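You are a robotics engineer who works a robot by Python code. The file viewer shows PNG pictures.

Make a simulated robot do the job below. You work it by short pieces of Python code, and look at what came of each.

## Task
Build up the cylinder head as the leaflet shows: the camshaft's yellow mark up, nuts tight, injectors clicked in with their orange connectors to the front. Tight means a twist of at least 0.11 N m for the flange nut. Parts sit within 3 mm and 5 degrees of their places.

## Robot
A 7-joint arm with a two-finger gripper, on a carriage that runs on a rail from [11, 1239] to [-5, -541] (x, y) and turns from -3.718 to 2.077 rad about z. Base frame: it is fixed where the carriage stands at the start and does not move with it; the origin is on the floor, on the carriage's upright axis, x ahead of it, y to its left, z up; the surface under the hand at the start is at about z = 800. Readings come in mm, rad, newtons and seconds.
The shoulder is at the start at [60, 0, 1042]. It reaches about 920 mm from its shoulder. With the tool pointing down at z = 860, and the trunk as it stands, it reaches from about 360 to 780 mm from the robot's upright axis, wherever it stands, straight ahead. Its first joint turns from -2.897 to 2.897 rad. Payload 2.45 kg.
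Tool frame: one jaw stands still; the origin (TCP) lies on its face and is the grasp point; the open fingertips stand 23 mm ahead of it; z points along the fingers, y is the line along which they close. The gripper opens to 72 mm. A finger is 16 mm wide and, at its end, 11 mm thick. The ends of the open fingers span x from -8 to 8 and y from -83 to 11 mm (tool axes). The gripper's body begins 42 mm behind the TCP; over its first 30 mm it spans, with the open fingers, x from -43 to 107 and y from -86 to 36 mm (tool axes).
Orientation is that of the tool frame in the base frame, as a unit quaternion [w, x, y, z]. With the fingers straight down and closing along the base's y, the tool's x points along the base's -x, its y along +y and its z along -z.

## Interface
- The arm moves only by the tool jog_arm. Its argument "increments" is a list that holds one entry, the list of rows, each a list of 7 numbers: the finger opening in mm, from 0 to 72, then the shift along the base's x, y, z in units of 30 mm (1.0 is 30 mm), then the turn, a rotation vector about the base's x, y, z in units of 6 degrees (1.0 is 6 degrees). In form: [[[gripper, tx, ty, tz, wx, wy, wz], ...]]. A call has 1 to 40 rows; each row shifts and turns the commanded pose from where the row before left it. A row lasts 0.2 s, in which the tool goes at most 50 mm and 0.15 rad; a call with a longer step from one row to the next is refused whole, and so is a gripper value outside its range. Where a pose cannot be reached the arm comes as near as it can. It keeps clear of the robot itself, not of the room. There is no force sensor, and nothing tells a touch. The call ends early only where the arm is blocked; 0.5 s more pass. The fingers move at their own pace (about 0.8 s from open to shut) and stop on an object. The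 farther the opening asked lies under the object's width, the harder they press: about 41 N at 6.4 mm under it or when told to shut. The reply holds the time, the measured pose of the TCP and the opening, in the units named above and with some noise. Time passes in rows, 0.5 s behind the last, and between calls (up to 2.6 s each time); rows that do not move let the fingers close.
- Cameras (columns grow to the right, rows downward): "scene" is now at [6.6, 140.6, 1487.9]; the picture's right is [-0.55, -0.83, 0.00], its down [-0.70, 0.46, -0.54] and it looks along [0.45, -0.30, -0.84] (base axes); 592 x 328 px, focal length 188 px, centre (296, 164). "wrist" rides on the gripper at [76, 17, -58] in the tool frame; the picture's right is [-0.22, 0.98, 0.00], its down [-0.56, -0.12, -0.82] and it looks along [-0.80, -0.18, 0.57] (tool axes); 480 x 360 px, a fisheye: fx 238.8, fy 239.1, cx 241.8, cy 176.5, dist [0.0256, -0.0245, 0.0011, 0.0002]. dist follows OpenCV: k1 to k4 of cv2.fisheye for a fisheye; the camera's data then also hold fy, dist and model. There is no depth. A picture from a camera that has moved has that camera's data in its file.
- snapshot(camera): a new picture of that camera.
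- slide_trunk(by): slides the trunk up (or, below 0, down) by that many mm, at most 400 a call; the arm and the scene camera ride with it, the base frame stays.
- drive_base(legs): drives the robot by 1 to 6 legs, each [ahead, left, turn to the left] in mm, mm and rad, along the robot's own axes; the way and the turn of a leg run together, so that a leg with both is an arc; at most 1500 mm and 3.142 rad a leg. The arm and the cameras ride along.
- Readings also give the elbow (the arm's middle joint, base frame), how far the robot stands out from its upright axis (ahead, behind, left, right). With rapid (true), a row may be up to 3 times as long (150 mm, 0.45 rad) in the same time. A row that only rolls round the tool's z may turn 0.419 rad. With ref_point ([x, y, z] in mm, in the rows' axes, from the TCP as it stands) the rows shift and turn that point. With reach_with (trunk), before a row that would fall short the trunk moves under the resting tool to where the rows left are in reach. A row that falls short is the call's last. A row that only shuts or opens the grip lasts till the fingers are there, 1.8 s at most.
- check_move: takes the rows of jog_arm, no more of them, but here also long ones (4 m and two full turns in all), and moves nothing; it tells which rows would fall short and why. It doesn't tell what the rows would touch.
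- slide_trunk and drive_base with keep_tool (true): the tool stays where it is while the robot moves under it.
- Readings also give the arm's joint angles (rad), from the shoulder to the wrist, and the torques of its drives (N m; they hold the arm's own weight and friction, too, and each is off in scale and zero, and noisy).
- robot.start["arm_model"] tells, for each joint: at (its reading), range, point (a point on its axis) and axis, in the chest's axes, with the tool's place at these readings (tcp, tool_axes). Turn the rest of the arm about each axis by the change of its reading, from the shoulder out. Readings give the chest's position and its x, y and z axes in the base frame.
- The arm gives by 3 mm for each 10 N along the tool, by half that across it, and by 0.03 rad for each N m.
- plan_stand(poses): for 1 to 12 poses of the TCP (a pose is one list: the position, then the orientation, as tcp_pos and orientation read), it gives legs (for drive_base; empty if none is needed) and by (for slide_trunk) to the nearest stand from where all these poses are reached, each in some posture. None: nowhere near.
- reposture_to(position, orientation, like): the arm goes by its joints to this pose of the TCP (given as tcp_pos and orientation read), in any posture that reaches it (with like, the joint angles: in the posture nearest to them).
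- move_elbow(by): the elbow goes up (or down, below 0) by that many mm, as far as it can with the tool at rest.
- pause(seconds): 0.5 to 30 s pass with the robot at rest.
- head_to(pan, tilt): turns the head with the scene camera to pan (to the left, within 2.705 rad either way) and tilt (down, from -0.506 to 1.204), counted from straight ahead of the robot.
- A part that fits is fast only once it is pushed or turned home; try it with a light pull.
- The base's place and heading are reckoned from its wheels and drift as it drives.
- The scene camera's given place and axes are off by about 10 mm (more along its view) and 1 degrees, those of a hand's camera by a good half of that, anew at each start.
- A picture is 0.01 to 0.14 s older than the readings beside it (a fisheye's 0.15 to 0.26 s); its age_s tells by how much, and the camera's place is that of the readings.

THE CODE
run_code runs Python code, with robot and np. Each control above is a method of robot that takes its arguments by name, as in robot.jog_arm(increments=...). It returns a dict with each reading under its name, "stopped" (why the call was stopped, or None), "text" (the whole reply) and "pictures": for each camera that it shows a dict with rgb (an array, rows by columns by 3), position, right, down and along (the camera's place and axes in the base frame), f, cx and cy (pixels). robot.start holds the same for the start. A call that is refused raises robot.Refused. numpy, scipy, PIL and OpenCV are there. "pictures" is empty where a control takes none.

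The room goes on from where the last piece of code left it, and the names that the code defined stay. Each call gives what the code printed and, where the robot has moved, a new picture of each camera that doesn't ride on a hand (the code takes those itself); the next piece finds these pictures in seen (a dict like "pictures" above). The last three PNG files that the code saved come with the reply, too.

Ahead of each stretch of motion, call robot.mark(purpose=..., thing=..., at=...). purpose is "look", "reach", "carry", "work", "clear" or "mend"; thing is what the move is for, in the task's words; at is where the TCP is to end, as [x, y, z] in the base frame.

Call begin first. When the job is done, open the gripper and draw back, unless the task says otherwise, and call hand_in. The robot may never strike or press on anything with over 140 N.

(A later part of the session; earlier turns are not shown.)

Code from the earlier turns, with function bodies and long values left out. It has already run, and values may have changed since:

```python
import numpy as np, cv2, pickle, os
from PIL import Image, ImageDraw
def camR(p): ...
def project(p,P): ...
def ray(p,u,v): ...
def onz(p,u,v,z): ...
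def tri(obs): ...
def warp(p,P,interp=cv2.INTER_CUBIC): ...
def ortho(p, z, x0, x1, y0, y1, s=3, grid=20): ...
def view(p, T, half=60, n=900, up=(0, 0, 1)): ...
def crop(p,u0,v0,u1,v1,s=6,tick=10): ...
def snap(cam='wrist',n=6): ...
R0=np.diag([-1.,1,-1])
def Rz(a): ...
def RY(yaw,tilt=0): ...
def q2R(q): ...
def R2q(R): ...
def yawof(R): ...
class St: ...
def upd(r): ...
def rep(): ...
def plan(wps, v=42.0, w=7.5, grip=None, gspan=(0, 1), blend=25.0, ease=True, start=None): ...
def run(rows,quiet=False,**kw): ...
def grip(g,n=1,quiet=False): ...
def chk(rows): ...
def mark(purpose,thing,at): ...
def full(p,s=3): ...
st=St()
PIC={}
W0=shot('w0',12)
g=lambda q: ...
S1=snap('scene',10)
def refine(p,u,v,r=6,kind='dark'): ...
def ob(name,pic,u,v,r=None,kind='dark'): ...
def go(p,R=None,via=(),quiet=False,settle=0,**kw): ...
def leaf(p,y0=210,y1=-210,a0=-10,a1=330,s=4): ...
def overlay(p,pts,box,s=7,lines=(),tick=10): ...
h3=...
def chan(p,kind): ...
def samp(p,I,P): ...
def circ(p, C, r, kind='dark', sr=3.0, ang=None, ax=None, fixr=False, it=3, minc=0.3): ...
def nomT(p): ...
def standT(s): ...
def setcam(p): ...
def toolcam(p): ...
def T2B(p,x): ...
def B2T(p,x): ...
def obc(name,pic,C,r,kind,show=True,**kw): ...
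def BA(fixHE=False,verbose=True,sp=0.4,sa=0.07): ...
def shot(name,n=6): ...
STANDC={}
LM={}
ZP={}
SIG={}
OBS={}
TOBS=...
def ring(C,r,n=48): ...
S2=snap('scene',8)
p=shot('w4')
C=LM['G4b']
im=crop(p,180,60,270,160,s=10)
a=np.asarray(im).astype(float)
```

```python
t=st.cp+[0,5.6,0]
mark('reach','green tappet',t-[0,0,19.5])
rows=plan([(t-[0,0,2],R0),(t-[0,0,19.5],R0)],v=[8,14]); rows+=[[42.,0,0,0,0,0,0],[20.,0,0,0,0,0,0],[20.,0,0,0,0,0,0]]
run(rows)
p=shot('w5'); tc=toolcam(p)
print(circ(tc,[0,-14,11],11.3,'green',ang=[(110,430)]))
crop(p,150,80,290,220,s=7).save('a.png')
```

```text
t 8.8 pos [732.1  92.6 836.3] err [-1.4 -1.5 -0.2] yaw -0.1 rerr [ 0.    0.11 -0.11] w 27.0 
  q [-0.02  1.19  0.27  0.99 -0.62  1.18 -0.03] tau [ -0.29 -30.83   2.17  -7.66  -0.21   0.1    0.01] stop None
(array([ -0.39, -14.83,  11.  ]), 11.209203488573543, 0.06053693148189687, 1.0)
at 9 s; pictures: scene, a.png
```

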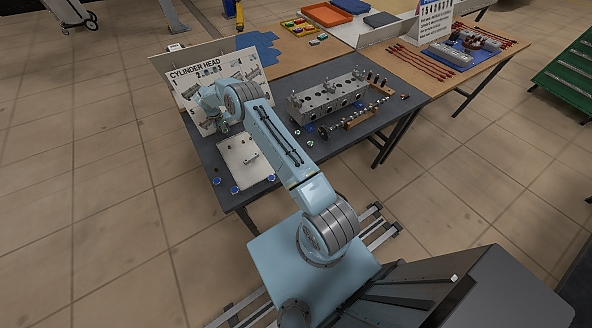

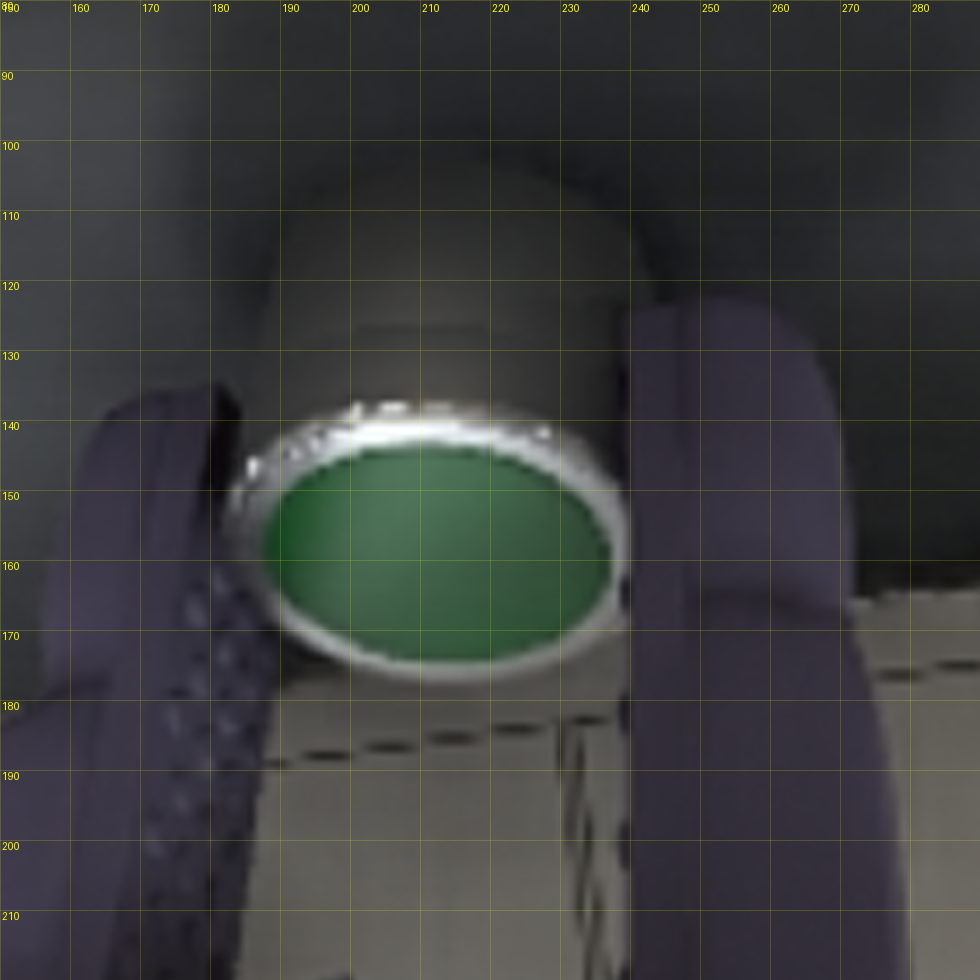

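```python
rows=plan([(st.cp+[-5,-3,45],R0),([607,-35,1030],RY(85))]); chk(rows)
mark('carry','green tappet',[607,-325,1030])
run(rows)
r=robot.drive_base(legs=[[0,-290,0]]); print(r['text']); upd(r)
```

```text
every row is in reach
t 12.0 pos [ 605.8  -35.9 1029.4] err [-1.2 -0.9 -0.6] yaw 84.9 rerr [-0.15  0.17 -0.11] w 27.0 
  q [ 0.48  0.67  0.65  1.57 -0.79  1.24 -1.53] tau [ -0.48 -22.57   4.09  -7.88  -0.18  -0.05   0.06] stop None
t: 14.2
tcp_pos: [603.2, -326.8, 1028.6]
orientation: [-0.002, -0.674, 0.739, 0.0]
width: 27.0
joint angles: [0.475, 0.67, 0.649, 1.571, -0.792, 1.241, -1.529]
joint torques: [0.2, -23.06, 4.02, -7.66, -0.14, -0.15, 0.05]
elbow: [314.8, -395.9, 1341.6]
trunk travel left (down, up): [-525.0, 65.0]
robot x, y, heading: [-2.2, -290.4, -0.0]
stands out: [686.0, 228.0, 1742.0, 460.0]
chest position: [-3.4, -293.0, 1041.3]
chest axes: [[1.0, 0.0001, 0.0002], [-0.0001, 1.0, 0.0], [-0.0002, 0.0, 1.0]]
head pan, tilt: [-0.583, 1.002]
at 14 s; pictures: scene
```

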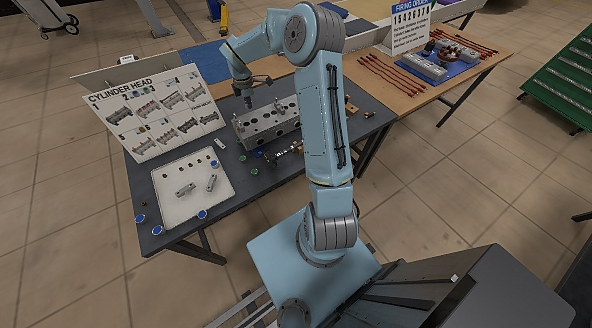

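```python
st.stand=1; STANDC[1]=np.array([0,-290.,800]); st.cp=st.cp+[-2.8,-290.8,-0.3]
upd(robot.pause(seconds=0.5)); rep()
p=shot('w6'); full(p).save('a.png')
ortho(p,911.5,530,720,-420,-200,s=5).save('b.png')
print(circ(toolcam(p),[0,-14,11],11.3,'green',ang=[(110,430)]))
```

```text
t 14.7 pos [ 604.7 -328.6 1030.2] err [ 0.5 -2.8  0.5] yaw 84.7 rerr [-0.15  0.17 -0.27] w 27.0 
  q [ 0.47  0.67  0.65  1.57 -0.79  1.24 -1.53] tau [ -0.04 -22.78   4.14  -7.76  -0.17  -0.05   0.  ] stop None
(array([ -0.36, -14.8 ,  11.  ]), 11.200063105925505, 0.06158255789756595, 0.8504672897196262)
at 15 s; pictures: scene, a.png, b.png
```

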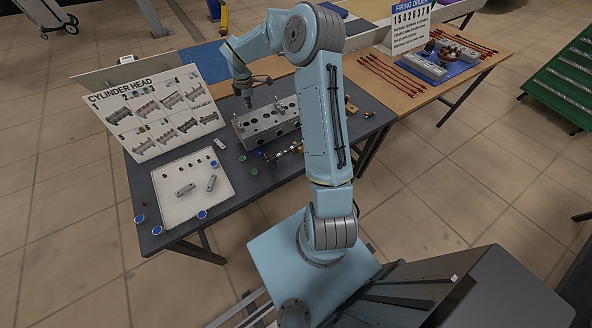

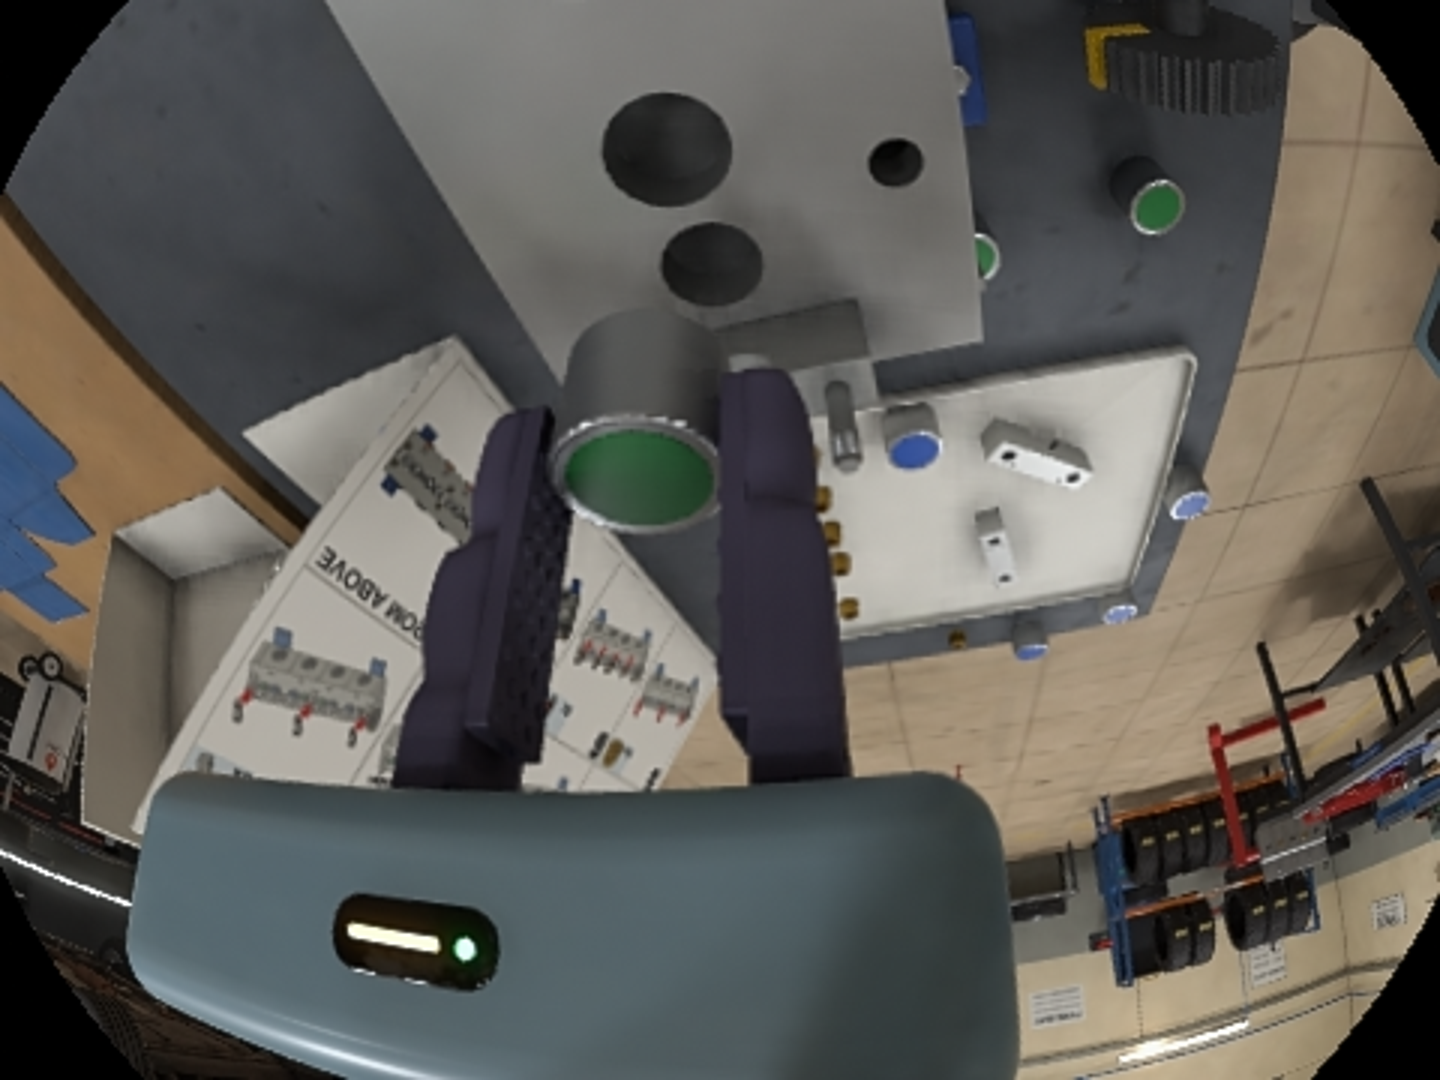

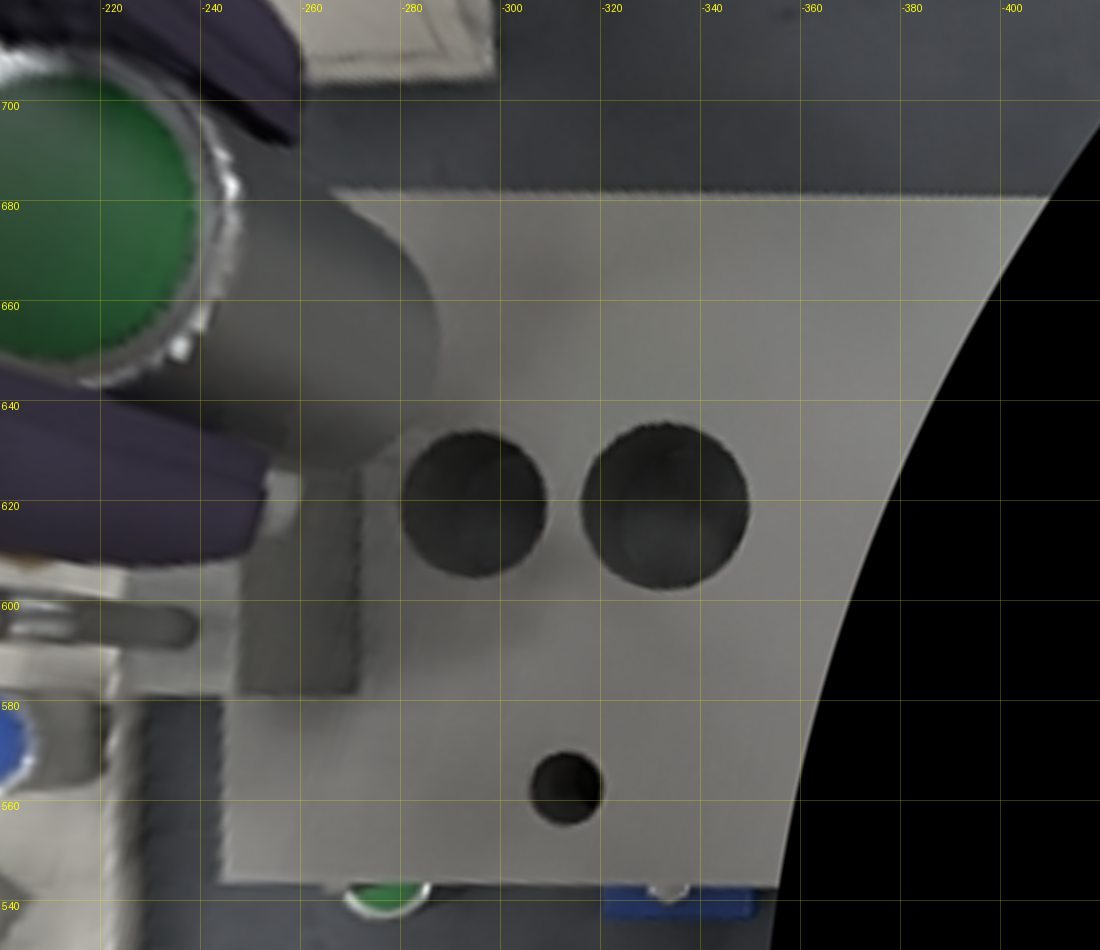

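```python
h3=h3.replace("for q in pics}-{0})","for q in pics}-{REF})"); open('h3.py','w').write(h3); exec(h3); REF=1
obc('b1','w6',[619,-295,911.5],14.6,'dark'); obc('b2','w6',[619,-333,911.5],16.6,'dark'); obc('i1','w6',[562,-313,911.5],7.2,'dark')
obc('b1','w0',[621,-299,911.5],14.6,'dark'); obc('b2','w0',[621,-338,911.5],16.6,'dark')
obc('B1','w6',onz(p,304.5,150,828),13.5,'blue'); obc('G1','w6',onz(p,386,69,824),11.3,'green')
obc('G1','w0',onz(W0,231,5,824),11.3,'green')
for n,a,b in [('cAa',(349,10.3),(357.7,159.3)),('cAb',(331,33.6),(336.5,152)),('cBa',(377,36.8),(331.5,180.5)),('cBb',(401.7,33.5),(335,193))]:
    obc(n,'w0',onz(W0,*a,819),4.2,'dark',sr=2); obc(n,'w6',onz(p,*b,819),4.2,'dark',sr=2); ZP[n]='capA'; SIG[n]=0.4
ZP['b1']=ZP['b2']='deck'; ZP['G1']='gtop'
BA()
```

```text
b1 w6 [ 618.98 -294.74  911.5 ] r 14.69 res 0.12 ok 1.00
b2 w6 [ 618.65 -333.01  911.5 ] r 16.77 res 0.06 ok 1.00
i1 w6 [ 562.22 -313.27  911.5 ] r 7.35 res 0.12 ok 1.00
b1 w0 [ 621.03 -299.26  911.5 ] r 14.31 res 0.23 ok 1.00
b2 w0 [ 620.49 -337.43  911.5 ] r 16.38 res 0.30 ok 1.00
B1 w6 [567.4  -97.07 828.  ] r 13.30 res 0.18 ok 1.00
G1 w6 [ 436.22 -226.51  824.  ] r 11.08 res 0.06 ok 1.00
G1 w0 [ 438.55 -229.9   824.  ] r 11.02 res 0.06 ok 0.72
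cAa w0 [471.66 -40.05 819.  ] r 4.14 res 0.08 ok 1.00
cAa w6 [467.49 -33.06 819.  ] r 4.43 res 0.17 ok 1.00
cAb w0 [514.71 -73.43 819.  ] r 4.24 res 0.16 ok 1.00
cAb w6 [511.32 -66.96 819.  ] r 3.88 res 0.15 ok 1.00
cBa w0 [523.81  17.14 819.  ] r 4.36 res 0.31 ok 1.00
cBa w6 [520.36  23.03 819.  ] r 3.60 res 0.20 ok 1.00
cBb w0 [514.76  70.92 819.  ] r 4.17 res 0.20 ok 1.00
cBb w6 [512.09  77.5  819.  ] r 4.13 res 0.24 ok 1.00
HE [ 2.55 -0.17  0.42 -0.14  0.16 -0.42] sd [1.1  0.81 1.13 0.14 0.12 0.17] cost 25.021612009309514 n 55
stand 0 [-1.25  4.74  0.16 -0.01 -0.01 -0.14]
  G2 [ 528.12 -213.88  824.15] [0.1 0.1]
  G4 [714.78  25.67 824.14] [0.  0.1 0. ]
  B1 [567.26 -97.43 828.41] [0.  0.1 0.1]
  cCa [ 644.27 -164.06  817.77] [0.1 0.3 0.3]
  cCb [ 697.08 -152.61  817.81] [0.1 0.1 0.2 0.3]
  N1 [630.67 -85.12 815.55] [0.2 0.3 0.1]
  N2 [631.05 -44.09 815.04] [0.2 0.6 0.1 0.1]
  i1 [ 562.64 -314.57  913.34] [0.2 0.  0.1]
  i2 [ 561.93 -414.67  913.33] [0.1 0.1]
  i3 [ 561.21 -514.77  913.33] [0.1 0.1]
  b3 [ 617.91 -396.05  913.33] [0. 0.]
  b4 [ 617.92 -434.31  913.32] [0.1 0.1]
  G4b [731.2   79.09 824.15] [0.]
  b1 [ 618.74 -295.82  913.32] [0.1 0.1]
  b2 [ 618.47 -333.79  913.33] [0.  0.1]
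  G1 [ 437.01 -227.07  824.14] [0.2 0.2]
  cAa [469.01 -38.31 822.36] [0.1 0.1]
  cAb [512.02 -71.35 822.36] [0.1 0.1]
  cBa [520.77  18.19 822.36] [0.  0.1]
  cBb [512.09  71.58 822.35] [0.2 0.2]
at 15 s; pictures: none, as the robot has not moved
```

```python
# commanded orientation: take out the small offset left by the drive
st.cR=Rz(-0.15)@st.cR
Rg=RY(85); off=np.array([-0.4,-14.5,37])
tgt=LM['b1']+[0,0,20]-Rg@off
mark('carry','green tappet',tgt)
go(tgt-[0.3,-2.3,0],Rg,via=[(tgt+[0,0,25],Rg)],v=[35,25],settle=2)
p=shot('w7')
obc('b1','w7',LM['b1'],14.5,'dark',ang=[(185,350)]); obc('b2','w7',LM['b2'],16.5,'dark'); obc('i1','w7',LM['i1'],7.2,'dark')
obc('G1','w7',LM['G1'],11.1,'green')
BA(verbose=['b1','b2','i1','G1'])
tc=toolcam(p); o=circ(tc,[0,-14,11],11.3,'green',ang=[(110,430)]); print(o); print('bore in tool',B2T(p,LM['b1']))
C=o[0]
overlay(tc,[C],(140,30,300,190),s=7,lines=[ring(C,11.2),ring(C+[0,0,1],14),ring(C+[0,0,25],14),ring(B2T(p,LM['b1']),14.5)]).save('b.png'); full(p,2).save('a.png')
```

```text
t 16.0 pos [ 604.7 -295.4  969. ] err [ 0.74 -2.74 -1.32] yaw 84.7 rerr [-0.15  0.17 -0.27] w 27.0 
  q [ 0.4   0.74  0.61  1.64 -0.81  1.09 -1.37] tau [ -0.27 -23.51   4.26  -7.44  -0.16   0.03  -0.05] stop None
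b1 w7 [ 619.04 -297.38  913.32] r 14.50 res 0.06 ok 0.93
b2 w7 [ 618.69 -334.92  913.33] r 16.40 res 0.06 ok 1.00
i1 w7 [ 563.64 -315.83  913.34] r 7.20 res 0.06 ok 1.00
G1 w7 [ 438.95 -228.72  824.14] r 11.07 res 0.06 ok 1.00
HE [ 2.34 -0.1   0.32 -0.17  0.24 -0.32] sd [1.09 0.81 1.13 0.13 0.12 0.16] cost 32.36209962762978 n 63
stand 0 [-0.97  4.64 -0.03 -0.01  0.   -0.11]
  i1 [ 563.05 -314.68  912.48] [0.3 0.1 0.2 0.1]
  b1 [ 619.19 -296.07  912.45] [0.  0.1 0.1]
  b2 [ 618.81 -334.07  912.45] [0.1 0.1 0.1]
  G1 [ 437.41 -227.    823.09] [0.2 0.2 0.1]
(array([ -0.28, -14.71,  11.  ]), 11.20522399835358, 0.06059858247424721, 0.8598130841121495)
bore in tool [ -0.69 -15.32  57.44]
at 16 s; pictures: scene, b.png, a.png
```

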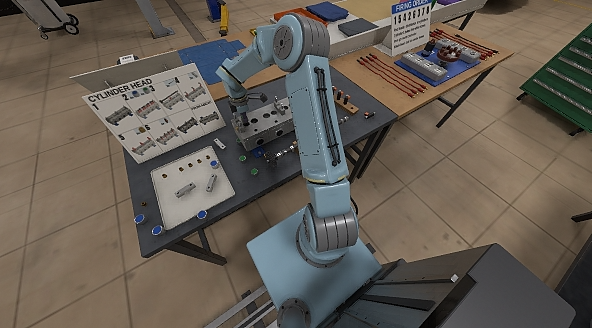

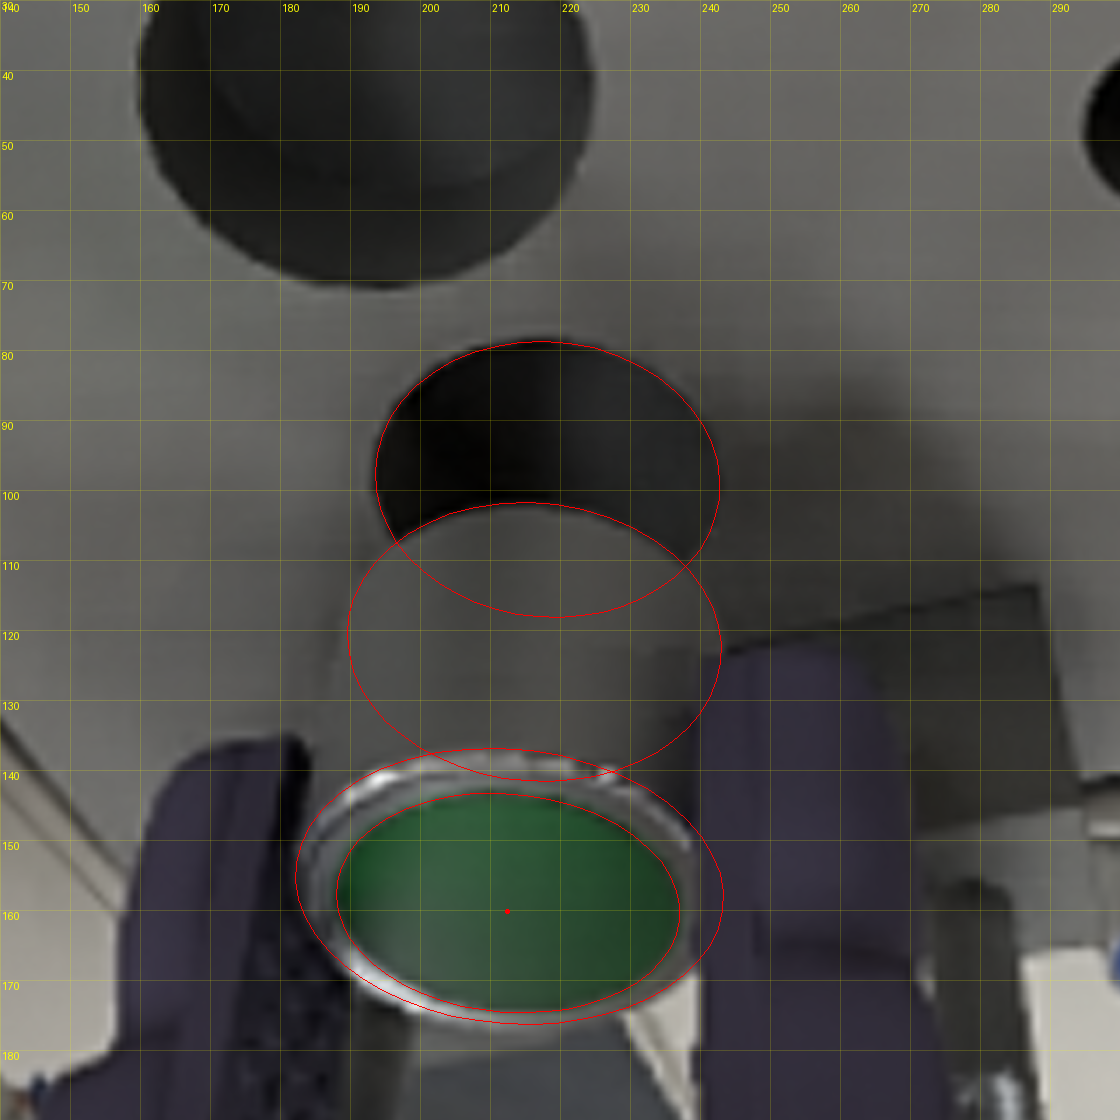

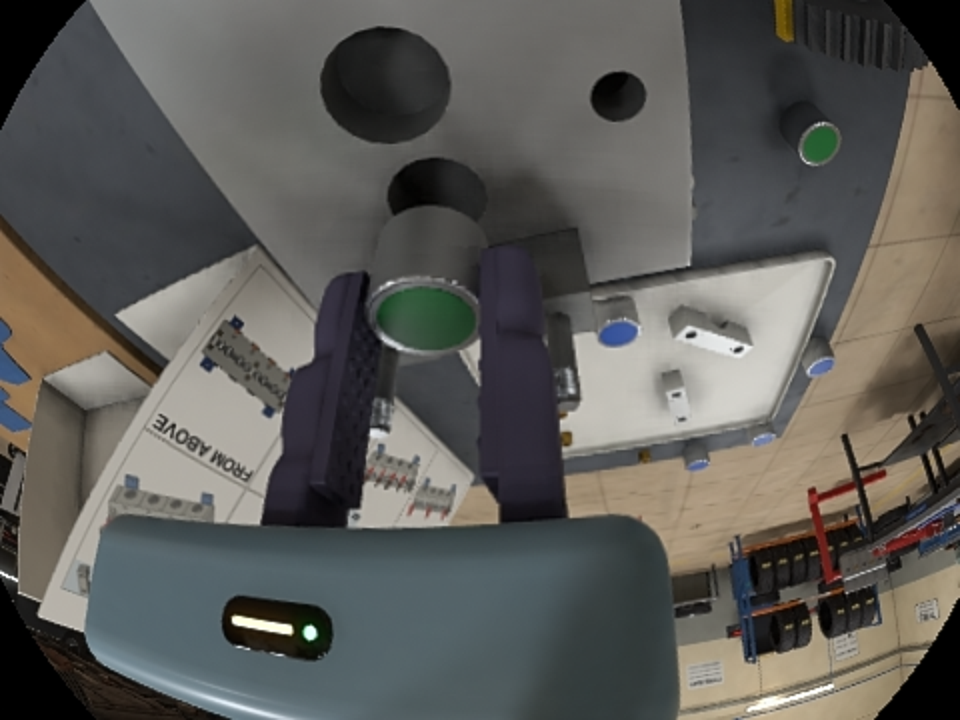

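```python
C=LM['b2']
overlay(p,[],(150,5,240,80),s=10,lines=[ring(C-[0,0,d],16.4) for d in (0,10,15,20,25)],tick=0).save('a.png')
a=np.asarray(crop(p,150,5,240,80,s=10)).astype(float); Image.fromarray((a*3).clip(0,255).astype(np.uint8)).save('b.png')
im=Image.new('RGB',(1400,900)); im.paste(crop(PIC['w6'],240,90,310,180,s=10),(0,0)); im.paste(crop(p,250,110,320,220,s=8),(700,0)); im.save('c.png')
```

```text
at 16 s; pictures: a.png, b.png, c.png
```

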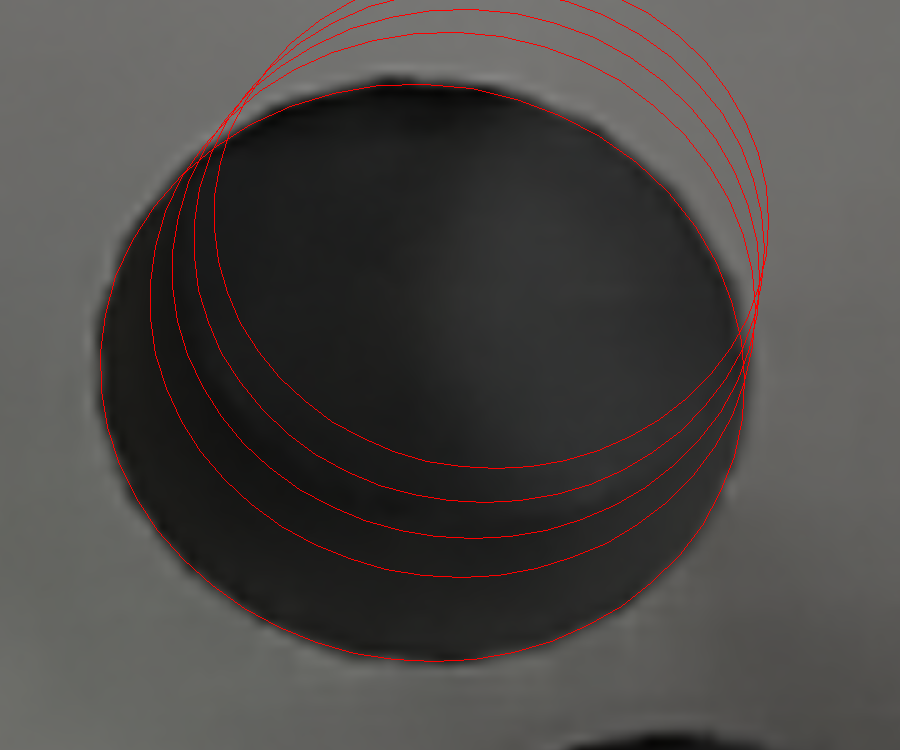

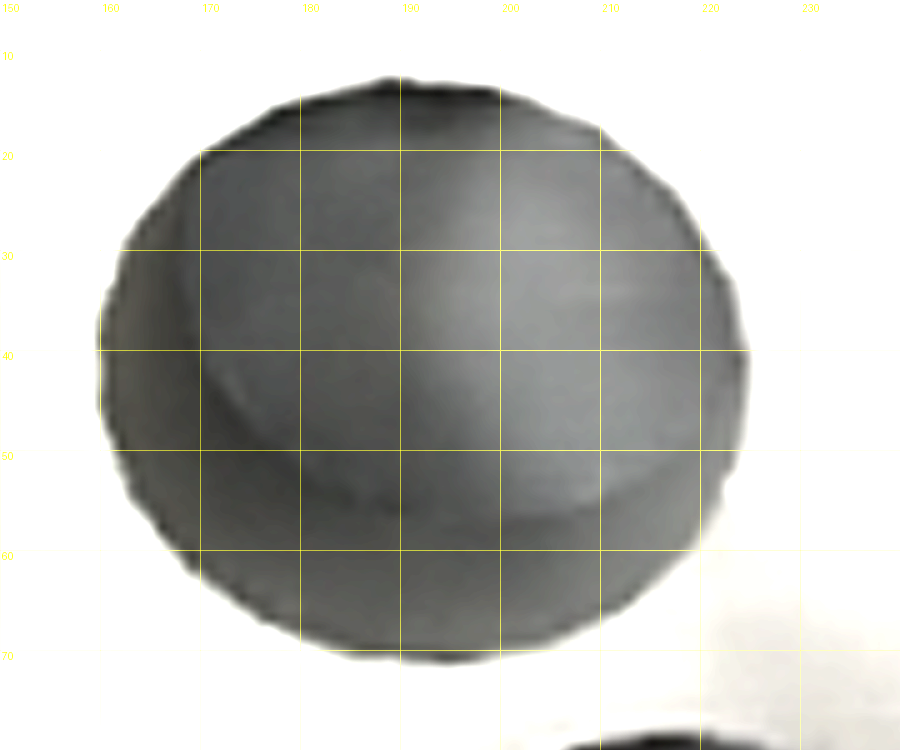

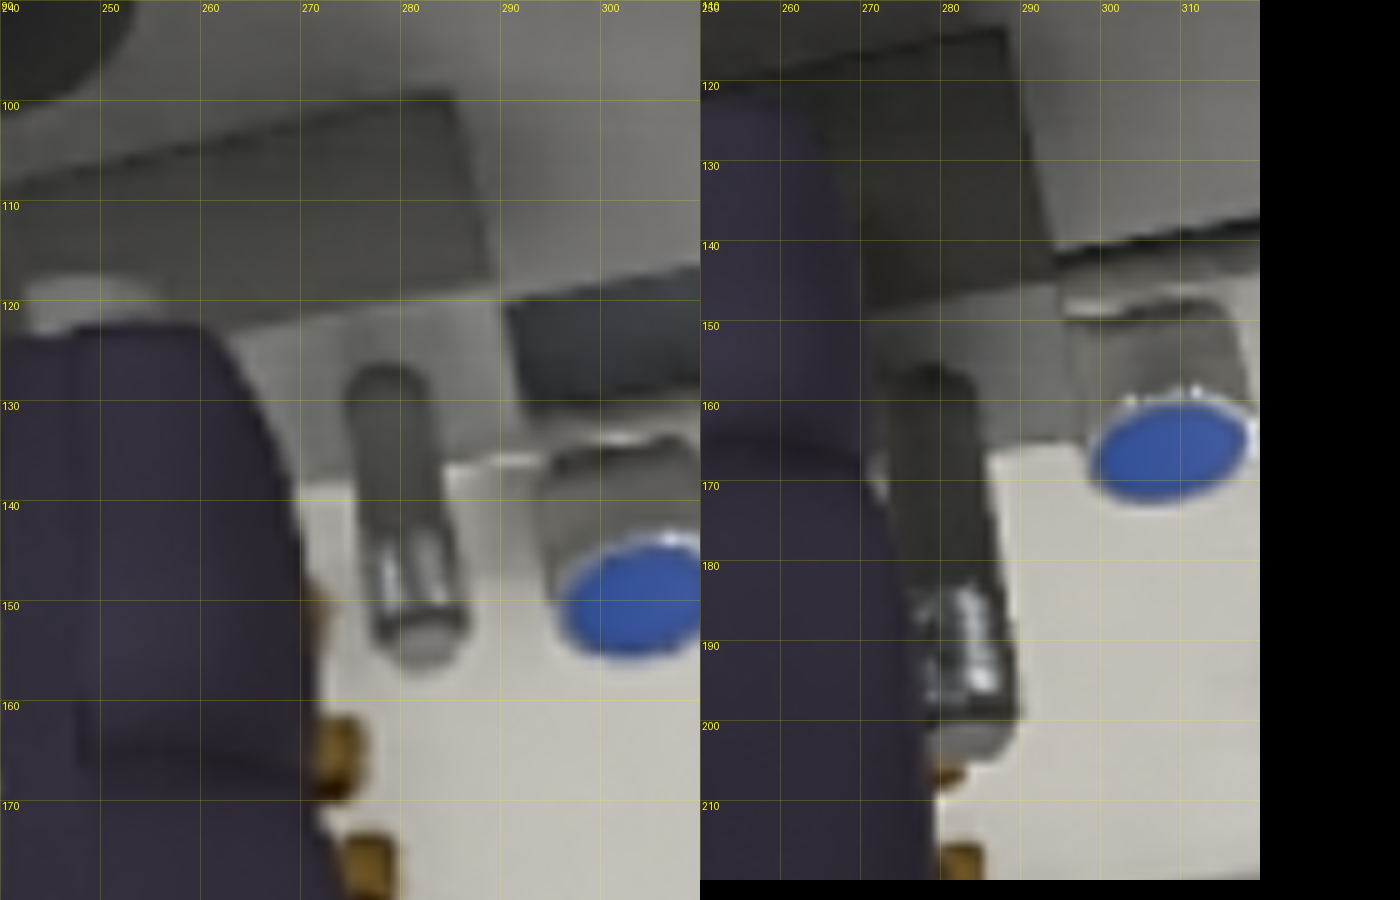

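```python
w6=PIC['w6']
print('stud top',tri([(w6,281.8,154.6),(p,283.5,202.6)]))
print('ped top corner',tri([(w6,289.3,118.5),(p,294.3,145)]))
print('ped bottom corner',tri([(w6,285,98.7),(p,288,113.5)]), onz(p,288,113.5,912.5))
```

```text
stud top (array([ 592.79, -262.59,  967.13]), [0.32685620753864997, 0.47099460079621364])
ped top corner (array([ 581.75, -266.68,  932.79]), [0.3973409504089956, 0.5727400329052977])
ped bottom corner (array([ 581.71, -259.86,  895.58]), [0.6736436985622849, 0.9134936440615664]) [ 581.66 -273.51  912.5 ]
at 16 s; pictures: none, as the robot has not moved
```

```python
d=p['T'][1]@np.array([-0.4,-0.6,0]); zt=p['T'][0][2]; print(zt)
t1=st.cp+d+[0,0,(912.5+37-5)-zt]
mark('carry','green tappet',t1-[0,0,6.5])
e0=st.pos-st.cp; tau0=st.tau.copy()
go(t1,via=[(t1+[0,0,9],None)],v=[12,5],ease=False)
print('give',st.pos-st.cp-e0,st.tau-tau0)
p=shot('w8'); full(p,2).save('a.png')
```

```text
969.9147275450383
t 17.3 pos [ 603.5 -295.9  943.4] err [-1.1  -3.58 -1.5 ] yaw 84.7 rerr [-0.23  0.25 -0.27] w 27.0 
  q [ 0.38  0.78  0.59  1.66 -0.82  1.03 -1.33] tau [ -1.83 -23.74   5.13  -6.98   0.03  -0.24   0.03] stop None
give [-1.83 -0.84 -0.18] [-1.56 -0.23  0.87  0.46  0.19 -0.27  0.08]
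at 17 s; pictures: scene, a.png
```

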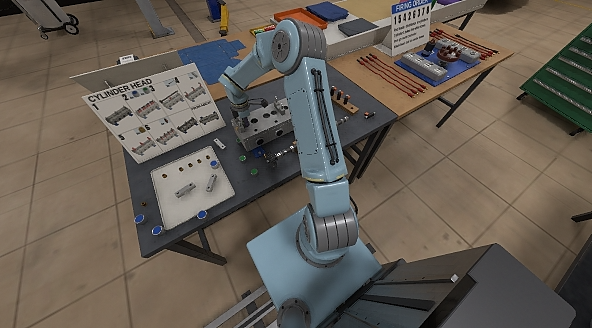

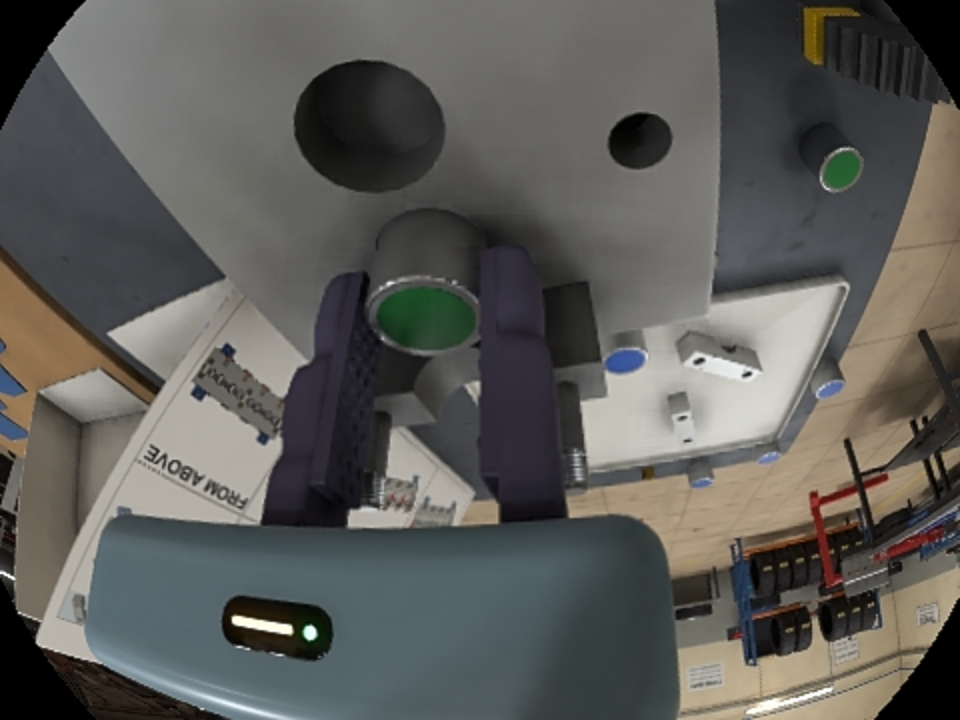

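```python
go(st.cp+[-0.6,-0.4,-5.5],v=4,ease=False)
print('give',st.pos-st.cp-e0,st.tau-tau0)
if (st.pos-st.cp-e0)[2]<1.5:
    mark('clear','green tappet',st.cp+[0,0,50])
    rows=[[36.,0,0,0,0,0,0]]; st.g=36.
    rows+=plan([(st.cp+[-1.2,0,4],None),(st.cp+[-1.5,-10,60],None)],v=[8,35])+[[36.,0,0,0,0,0,0]]*2
    run(rows)
p=shot('w9'); full(p,2).save('a.png')
```

```text
t 18.1 pos [ 604.4 -295.5  939.3] err [ 0.4  -2.78 -0.1 ] yaw 84.7 rerr [-0.32  0.18 -0.27] w 27.0 
  q [ 0.38  0.79  0.59  1.66 -0.82  1.01 -1.32] tau [ -1.84 -23.19   5.15  -6.56   0.08  -0.46  -0.04] stop None
give [-0.33 -0.04  1.22] [-1.57  0.32  0.89  0.88  0.24 -0.49  0.01]
t 20.1 pos [ 600.9 -304.3  998.8] err [-1.6  -1.58 -0.6 ] yaw 85.2 rerr [-0.24  0.09  0.22] w 36.5 
  q [ 0.42  0.7   0.62  1.62 -0.79  1.15 -1.44] tau [ -0.48 -22.52   3.82  -7.63  -0.22   0.     0.  ] stop None
at 20 s; pictures: scene, a.png
```

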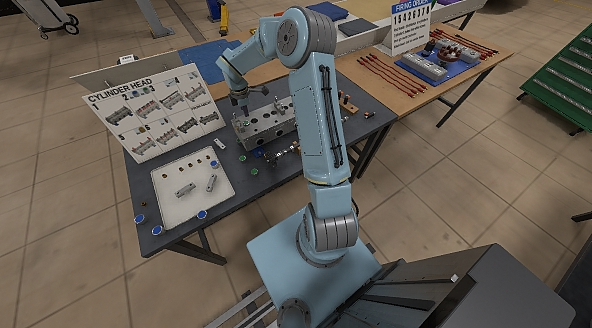

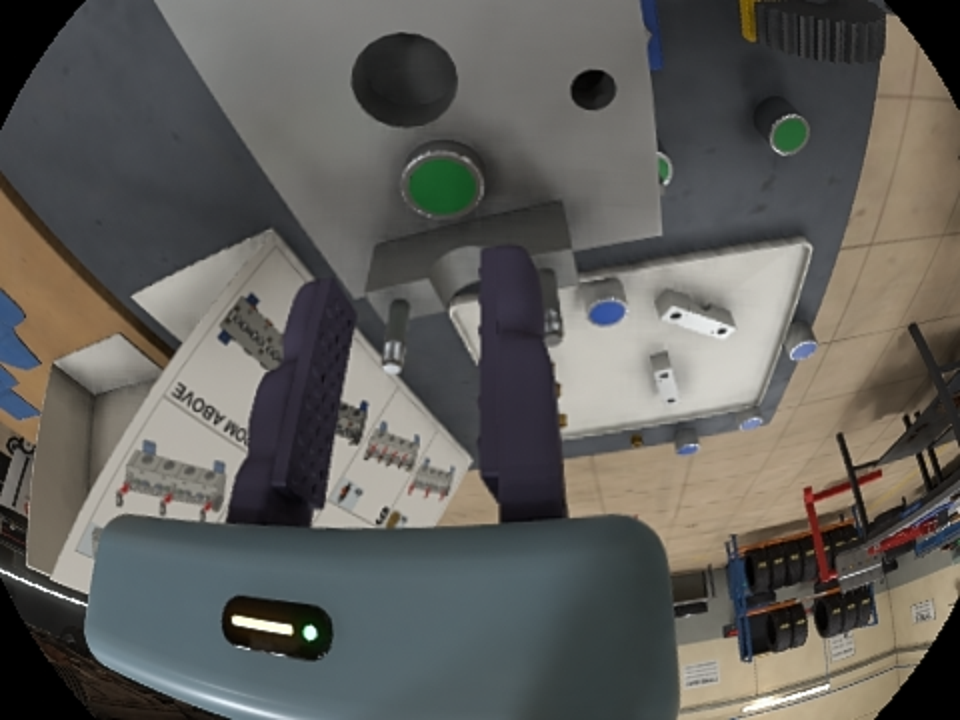

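```python
def height_on_axis(p,xy,r,kind,z0,**kw):
    z=z0
    for _ in range(3):
        o=circ(p,[xy[0],xy[1],z],r,kind,**kw); d=o[0]-p['position']; h=d[:2]; s=(np.array(xy)-p['position'][:2])@h/(h@h); X=p['position']+s*d; z=X[2]
    return X,o[1]
obc('b2','w9',LM['b2'],16.5,'dark'); obc('i1','w9',LM['i1'],7.2,'dark'); obc('G1','w9',LM['G1'],11.1,'green'); obc('B1','w9',LM['B1'],13.2,'blue')
obc('b2','w8',LM['b2'],16.5,'dark'); obc('i1','w8',LM['i1'],7.2,'dark'); obc('G1','w8',LM['G1'],11.1,'green')
ob('s1b','w9',196.5,184.5); SIG['s1b']=0.6
BA(verbose=['b1','b2','i1','G1','B1'])
print(height_on_axis(p,LM['b1'][:2],11.2,'green',920))
def hover(C,R,rad,gap=2.5,dz=45): return np.asarray(C)-R@np.array([0,-rad-gap,dz])
Rg=RY(85); t=hover(LM['B1'],Rg,16)
mark('reach','blue tappet',t)
go(t+[0.5,2,0.5],Rg,via=[([590,-270,1015],None),([570,-190,1010],None),([552,-110,935],None)],grip=44,settle=2)
p=shot('w10'); full(p,2).save('a.png')
obc('B1','w10',LM['B1'],13.2,'blue'); print(B2T(p,LM['B1']))
```

```text
b2 w9 [ 619.02 -333.45  912.45] r 16.55 res 0.07 ok 1.00
i1 w9 [ 563.42 -314.09  912.48] r 7.28 res 0.06 ok 1.00
G1 w9 [ 437.49 -226.45  823.09] r 11.14 res 0.06 ok 1.00
B1 w9 [568.16 -96.85 827.24] r 13.21 res 0.12 ok 1.00
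b2 w8 [ 616.88 -336.35  912.45] r 15.88 res 0.06 ok 0.93
i1 w8 [ 563.41 -317.54  912.48] r 7.03 res 0.05 ok 1.00
G1 w8 [ 438.4  -229.96  823.09] r 11.05 res 0.07 ok 1.00
HE [ 1.95 -0.05 -0.16 -0.35  0.42 -0.12] sd [1.09 0.81 1.14 0.13 0.11 0.16] cost 76.99031508983306 n 77
stand 0 [-1.89  4.02 -0.31 -0.    0.03  0.05]
  B1 [567.93 -95.87 824.91] [0.2 0.2 0.2 0. ]
  i1 [ 562.63 -313.87  910.41] [0.4 0.2 0.3 0.2 0.1 0.7]
  b1 [ 619.41 -295.32  910.35] [0.  0.1 0.1]
  b2 [ 618.83 -333.73  910.34] [0.2 0.2 0.2 0.2 0.5]
  G1 [ 436.25 -226.05  821.87] [0.2 0.4 0.1 0.1 0.1]
(array([ 619.7 , -295.46,  918.07]), 11.436946435881246)
t 22.4 pos [549.4 -92.8 869.2] err [-0.6  -0.54 -1.21] yaw 85.2 rerr [-0.24  0.09  0.22] w 44.1 
  q [-0.03  0.87  0.53  1.75 -0.85  0.82 -0.79] tau [  0.36 -24.75   4.09  -5.36  -0.19  -0.09   0.04] stop None
B1 w10 [568.85 -94.38 824.91] r 13.71 res 0.05 ok 1.00
[  1.45 -19.34  44.24]
at 22 s; pictures: scene, a.png
```

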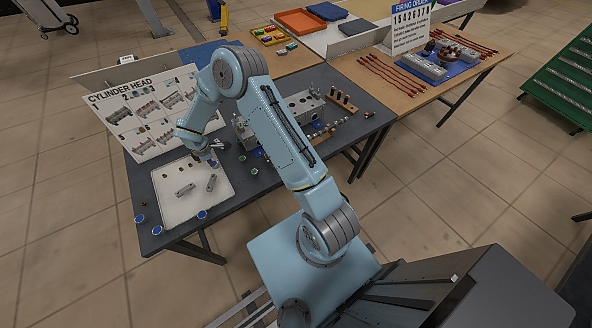

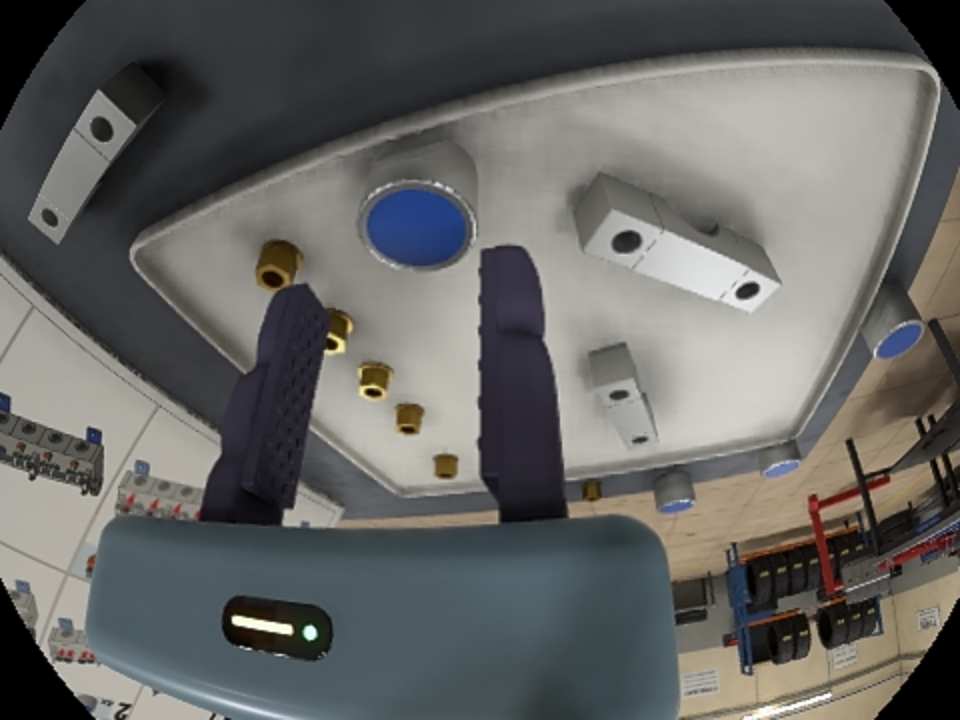

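```python
def drop(pic):
    for n in OBS: OBS[n].pop(pic,None)
drop('w8')
for n in ['cAa','cAb','cBa','cBb','cCa','cCb']: obc(n,'w10',LM[n],4.3,'dark',sr=3.4)
obc('N1','w10',LM['N1'],4.2,'dark',sr=2)
import time; t0=time.time(); BA(); print(time.time()-t0)
print(B2T(p,LM['B1']), circ(p,LM['B1'],13.2,'blue'))
print(height_on_axis(PIC['w9'],LM['b1'][:2],11.2,'green',920))
```

```text
cAa w10 [468.31 -33.13 818.59] r 4.77 res 0.08 ok 1.00
cAb w10 [512.19 -67.28 818.59] r 4.75 res 0.07 ok 1.00
cBa w10 [521.62  24.47 818.59] r 4.49 res 0.14 ok 1.00
cBb w10 [512.93  79.39 818.58] r 4.45 res 0.20 ok 1.00
cCa w10 [ 645.74 -162.81  815.83] r 4.60 res 0.07 ok 1.00
cCb w10 [ 699.05 -151.3   815.87] r 4.45 res 0.07 ok 1.00
N1 w10 [630.6  -84.23 814.01] r 4.19 res 0.08 ok 1.00
HE [ 2.33 -0.06  0.3  -0.19  0.22 -0.28] sd [1.06 0.8  1.12 0.11 0.08 0.11] cost 40.6928656280492 n 87
stand 0 [-1.37  5.1  -0.02 -0.01  0.   -0.05]
  G2 [ 528.38 -212.93  822.76] [0.1 0.1]
  G4 [715.63  27.01 822.76] [0.  0.1 0. ]
  B1 [568.01 -96.22 826.86] [0.  0.2 0.1 0.1 0.1]
  cCa [ 644.34 -162.91  817.14] [0.2 0.2 0.3 0. ]
  cCb [ 697.16 -151.42  817.18] [0.1 0.1 0.3 0.2 0.1]
  N1 [630.88 -84.21 814.02] [0.3 0.4 0.2 0.2]
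  N2 [631.17 -42.85 814.42] [0.1 0.6 0.1 0.1]
  i1 [ 563.04 -313.99  911.92] [0.3 0.1 0.2 0.  0.1]
  i2 [ 562.23 -414.31  911.9 ] [0.1 0.1]
  i3 [ 561.36 -514.5   911.9 ] [0.1 0. ]
  b3 [ 618.31 -395.65  911.9 ] [0. 0.]
  b4 [ 618.25 -433.94  911.89] [0.1 0.1]
  G4b [732.19  80.12 822.76] [0.]
  b1 [ 619.41 -295.35  911.88] [0.  0.2 0.1]
  b2 [ 618.99 -333.5   911.89] [0.1 0.1 0.1 0.1]
  G1 [ 437.08 -226.13  822.76] [0.2 0.2 0.1 0.1]
  cAa [469.63 -36.77 820.86] [0.  0.2 0.1]
  cAb [512.58 -70.   820.86] [0.1 0.1 0. ]
  cBa [521.56  20.01 820.86] [0.  0.1 0.1]
  cBb [512.93  73.75 820.86] [0.2 0.2 0.2]
1.8724853992462158
[  1.52 -19.41  42.16] (array([568.05, -96.17, 826.86]), 13.447311274503104, 0.059927257950826984, 1.0)
(array([ 619.68, -295.47,  919.44]), 11.374100652811638)
at 22 s; pictures: none, as the robot has not moved
```

```python
def Z(g,n=1): return [[float(g),0,0,0,0,0,0]]*n
def grab(p,C,rad,top=12.,gap=2.5,g=None,thing=''):
    c=B2T(p,C); d=p['T'][1]@(c-[0,-rad-gap,top]); t=st.cp+d
    mark('reach',thing,t); L=max(c[2]-top,0)
    rows=plan([(t+[0,0,L*0.55],None),(t,None)],v=[18,12]); g=2*rad-8 if g is None else g
    run(rows+Z(st.g)+Z(g)+Z(g))
grab(p,LM['B1'],16,thing='blue tappet')
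p=shot('w11'); zt=B2T(p,LM['B1'])[2]; o=circ(toolcam(p),[0,-16,zt],13.4,'blue',ang=[(110,430)]); print(zt,o,B2T(p,LM['B1']))
HELD=o[0].copy()
Rg=RY(45); t=LM['b2']+[0,0,20]-Rg@(HELD+[0,0,26])
mark('carry','blue tappet',t)
go(t+[0.5,1.8,0.8],Rg,via=[(st.cp+[0,0,45],None),([560,-140,965],None),([585,-230,1020],RY(62)),(t+[-3,10,45],RY(48))],settle=2)
p=shot('w12'); full(p,2).save('a.png')
```

```text
t 24.8 pos [550.9 -96.8 840.3] err [ 0.18 -2.86  0.04] yaw 85.2 rerr [-0.24  0.09  0.22] w 31.5 
  q [-0.04  0.93  0.52  1.75 -0.9   0.77 -0.74] tau [ -0.24 -24.96   4.31  -5.23  -0.15   0.03   0.  ] stop None
12.62276973325407 (array([ -1.62, -17.78,  12.62]), 13.644088350115235, 0.06662698350592322, 0.794392523364486) [ -2.23 -17.69  12.62]
t 27.6 pos [ 604.7 -322.7  971.5] err [-1.07 -2.42  0.19] yaw 44.7 rerr [-0.09  0.21 -0.33] w 31.5 
  q [ 0.36  0.71  0.47  1.63 -0.68  1.05 -0.81] tau [  0.17 -23.6    3.56  -7.64  -0.25   0.08  -0.03] stop None
at 28 s; pictures: scene, a.png
```

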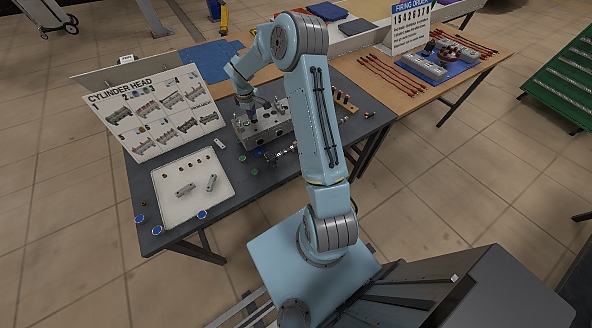

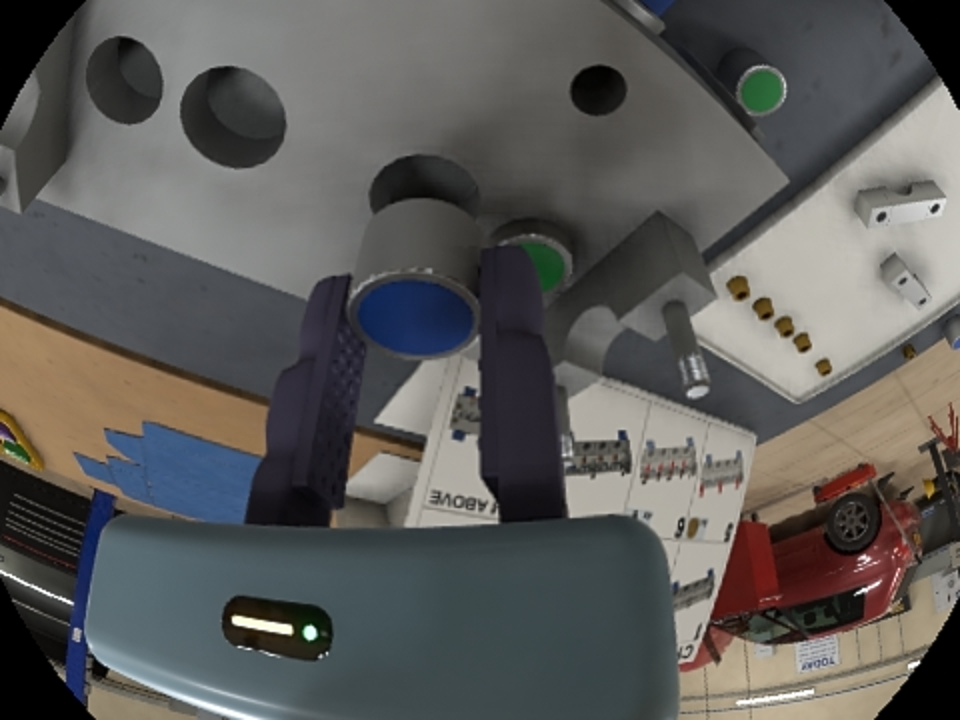

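```python
def near(p,C,half=75):
    d=p['position']-np.asarray(C); a=np.degrees(np.arctan2(d[1],d[0])); return [(a-half,a+half)]
obc('b2','w12',LM['b2'],16.5,'dark',ang=near(p,LM['b2'],85)); obc('b3','w12',LM['b3'],16.5,'dark'); obc('b4','w12',LM['b4'],14.5,'dark'); obc('i1','w12',LM['i1'],7.2,'dark')
obc('G2','w12',LM['G2'],11.2,'green'); obc('cAb','w12',LM['cAb'],4.3,'dark',sr=2.5); obc('cAa','w12',LM['cAa'],4.3,'dark',sr=2.5)
TOBS0=list(TOBS); TOBS[:]=[(X,uv,4.) for X,uv,s in TOBS0]
BA(verbose=['b1','b2','b3','b4','i1','G2','B1'])
def held(p,zt,r,kind,y=-16): return circ(toolcam(p),[0,y,zt],r,kind,ang=[(110,430)])
zt=B2T(PIC['w11'],LM['B1'])[2]; print(held(p,zt,13.4,'blue'),B2T(PIC['w11'],LM['B1']),'bore',B2T(p,LM['b2']))
```

```text
b2 w12 [ 620.2  -335.3   911.89] r 16.70 res 0.07 ok 0.68
b3 w12 [ 619.72 -397.82  911.9 ] r 16.82 res 0.06 ok 1.00
b4 w12 [ 619.44 -436.1   911.89] r 14.80 res 0.06 ok 0.94
i1 w12 [ 563.78 -315.55  911.92] r 7.38 res 0.06 ok 1.00
G2 w12 [ 529.03 -214.53  822.76] r 11.30 res 0.06 ok 1.00
cAb w12 [512.74 -71.38 820.86] r 4.40 res 0.10 ok 1.00
cAa w12 [469.57 -37.68 820.86] r 4.38 res 0.20 ok 1.00
HE [ 4.21  1.77 -1.43 -0.18  0.22 -0.27] sd [0.68 0.65 1.57 0.09 0.08 0.1 ] cost 45.40952573583964 n 101
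stand 0 [-1.4   1.34  0.05 -0.01 -0.   -0.03]
  G2 [ 526.51 -214.77  824.59] [0.1 0.1 0. ]
  B1 [566.05 -98.   828.68] [0.  0.2 0.1 0.1 0.1]
  i1 [ 561.09 -315.76  913.89] [0.3 0.  0.2 0.1 0.2 0.1]
  b3 [ 616.61 -397.55  913.88] [0.1 0.1 0. ]
  b4 [ 616.35 -435.64  913.87] [0.1 0.1 0. ]
  b1 [ 617.43 -297.16  913.86] [0.  0.2 0.1]
  b2 [ 617.03 -335.32  913.88] [0.1 0.1 0.1 0.1 0.2]
(array([  0.38, -15.93,  10.81]), 13.614176475675636, 0.05946528790949479, 1.0) [ -0.29 -15.88  10.81] bore [  0.63 -17.51  56.89]
at 28 s; pictures: none, as the robot has not moved
```

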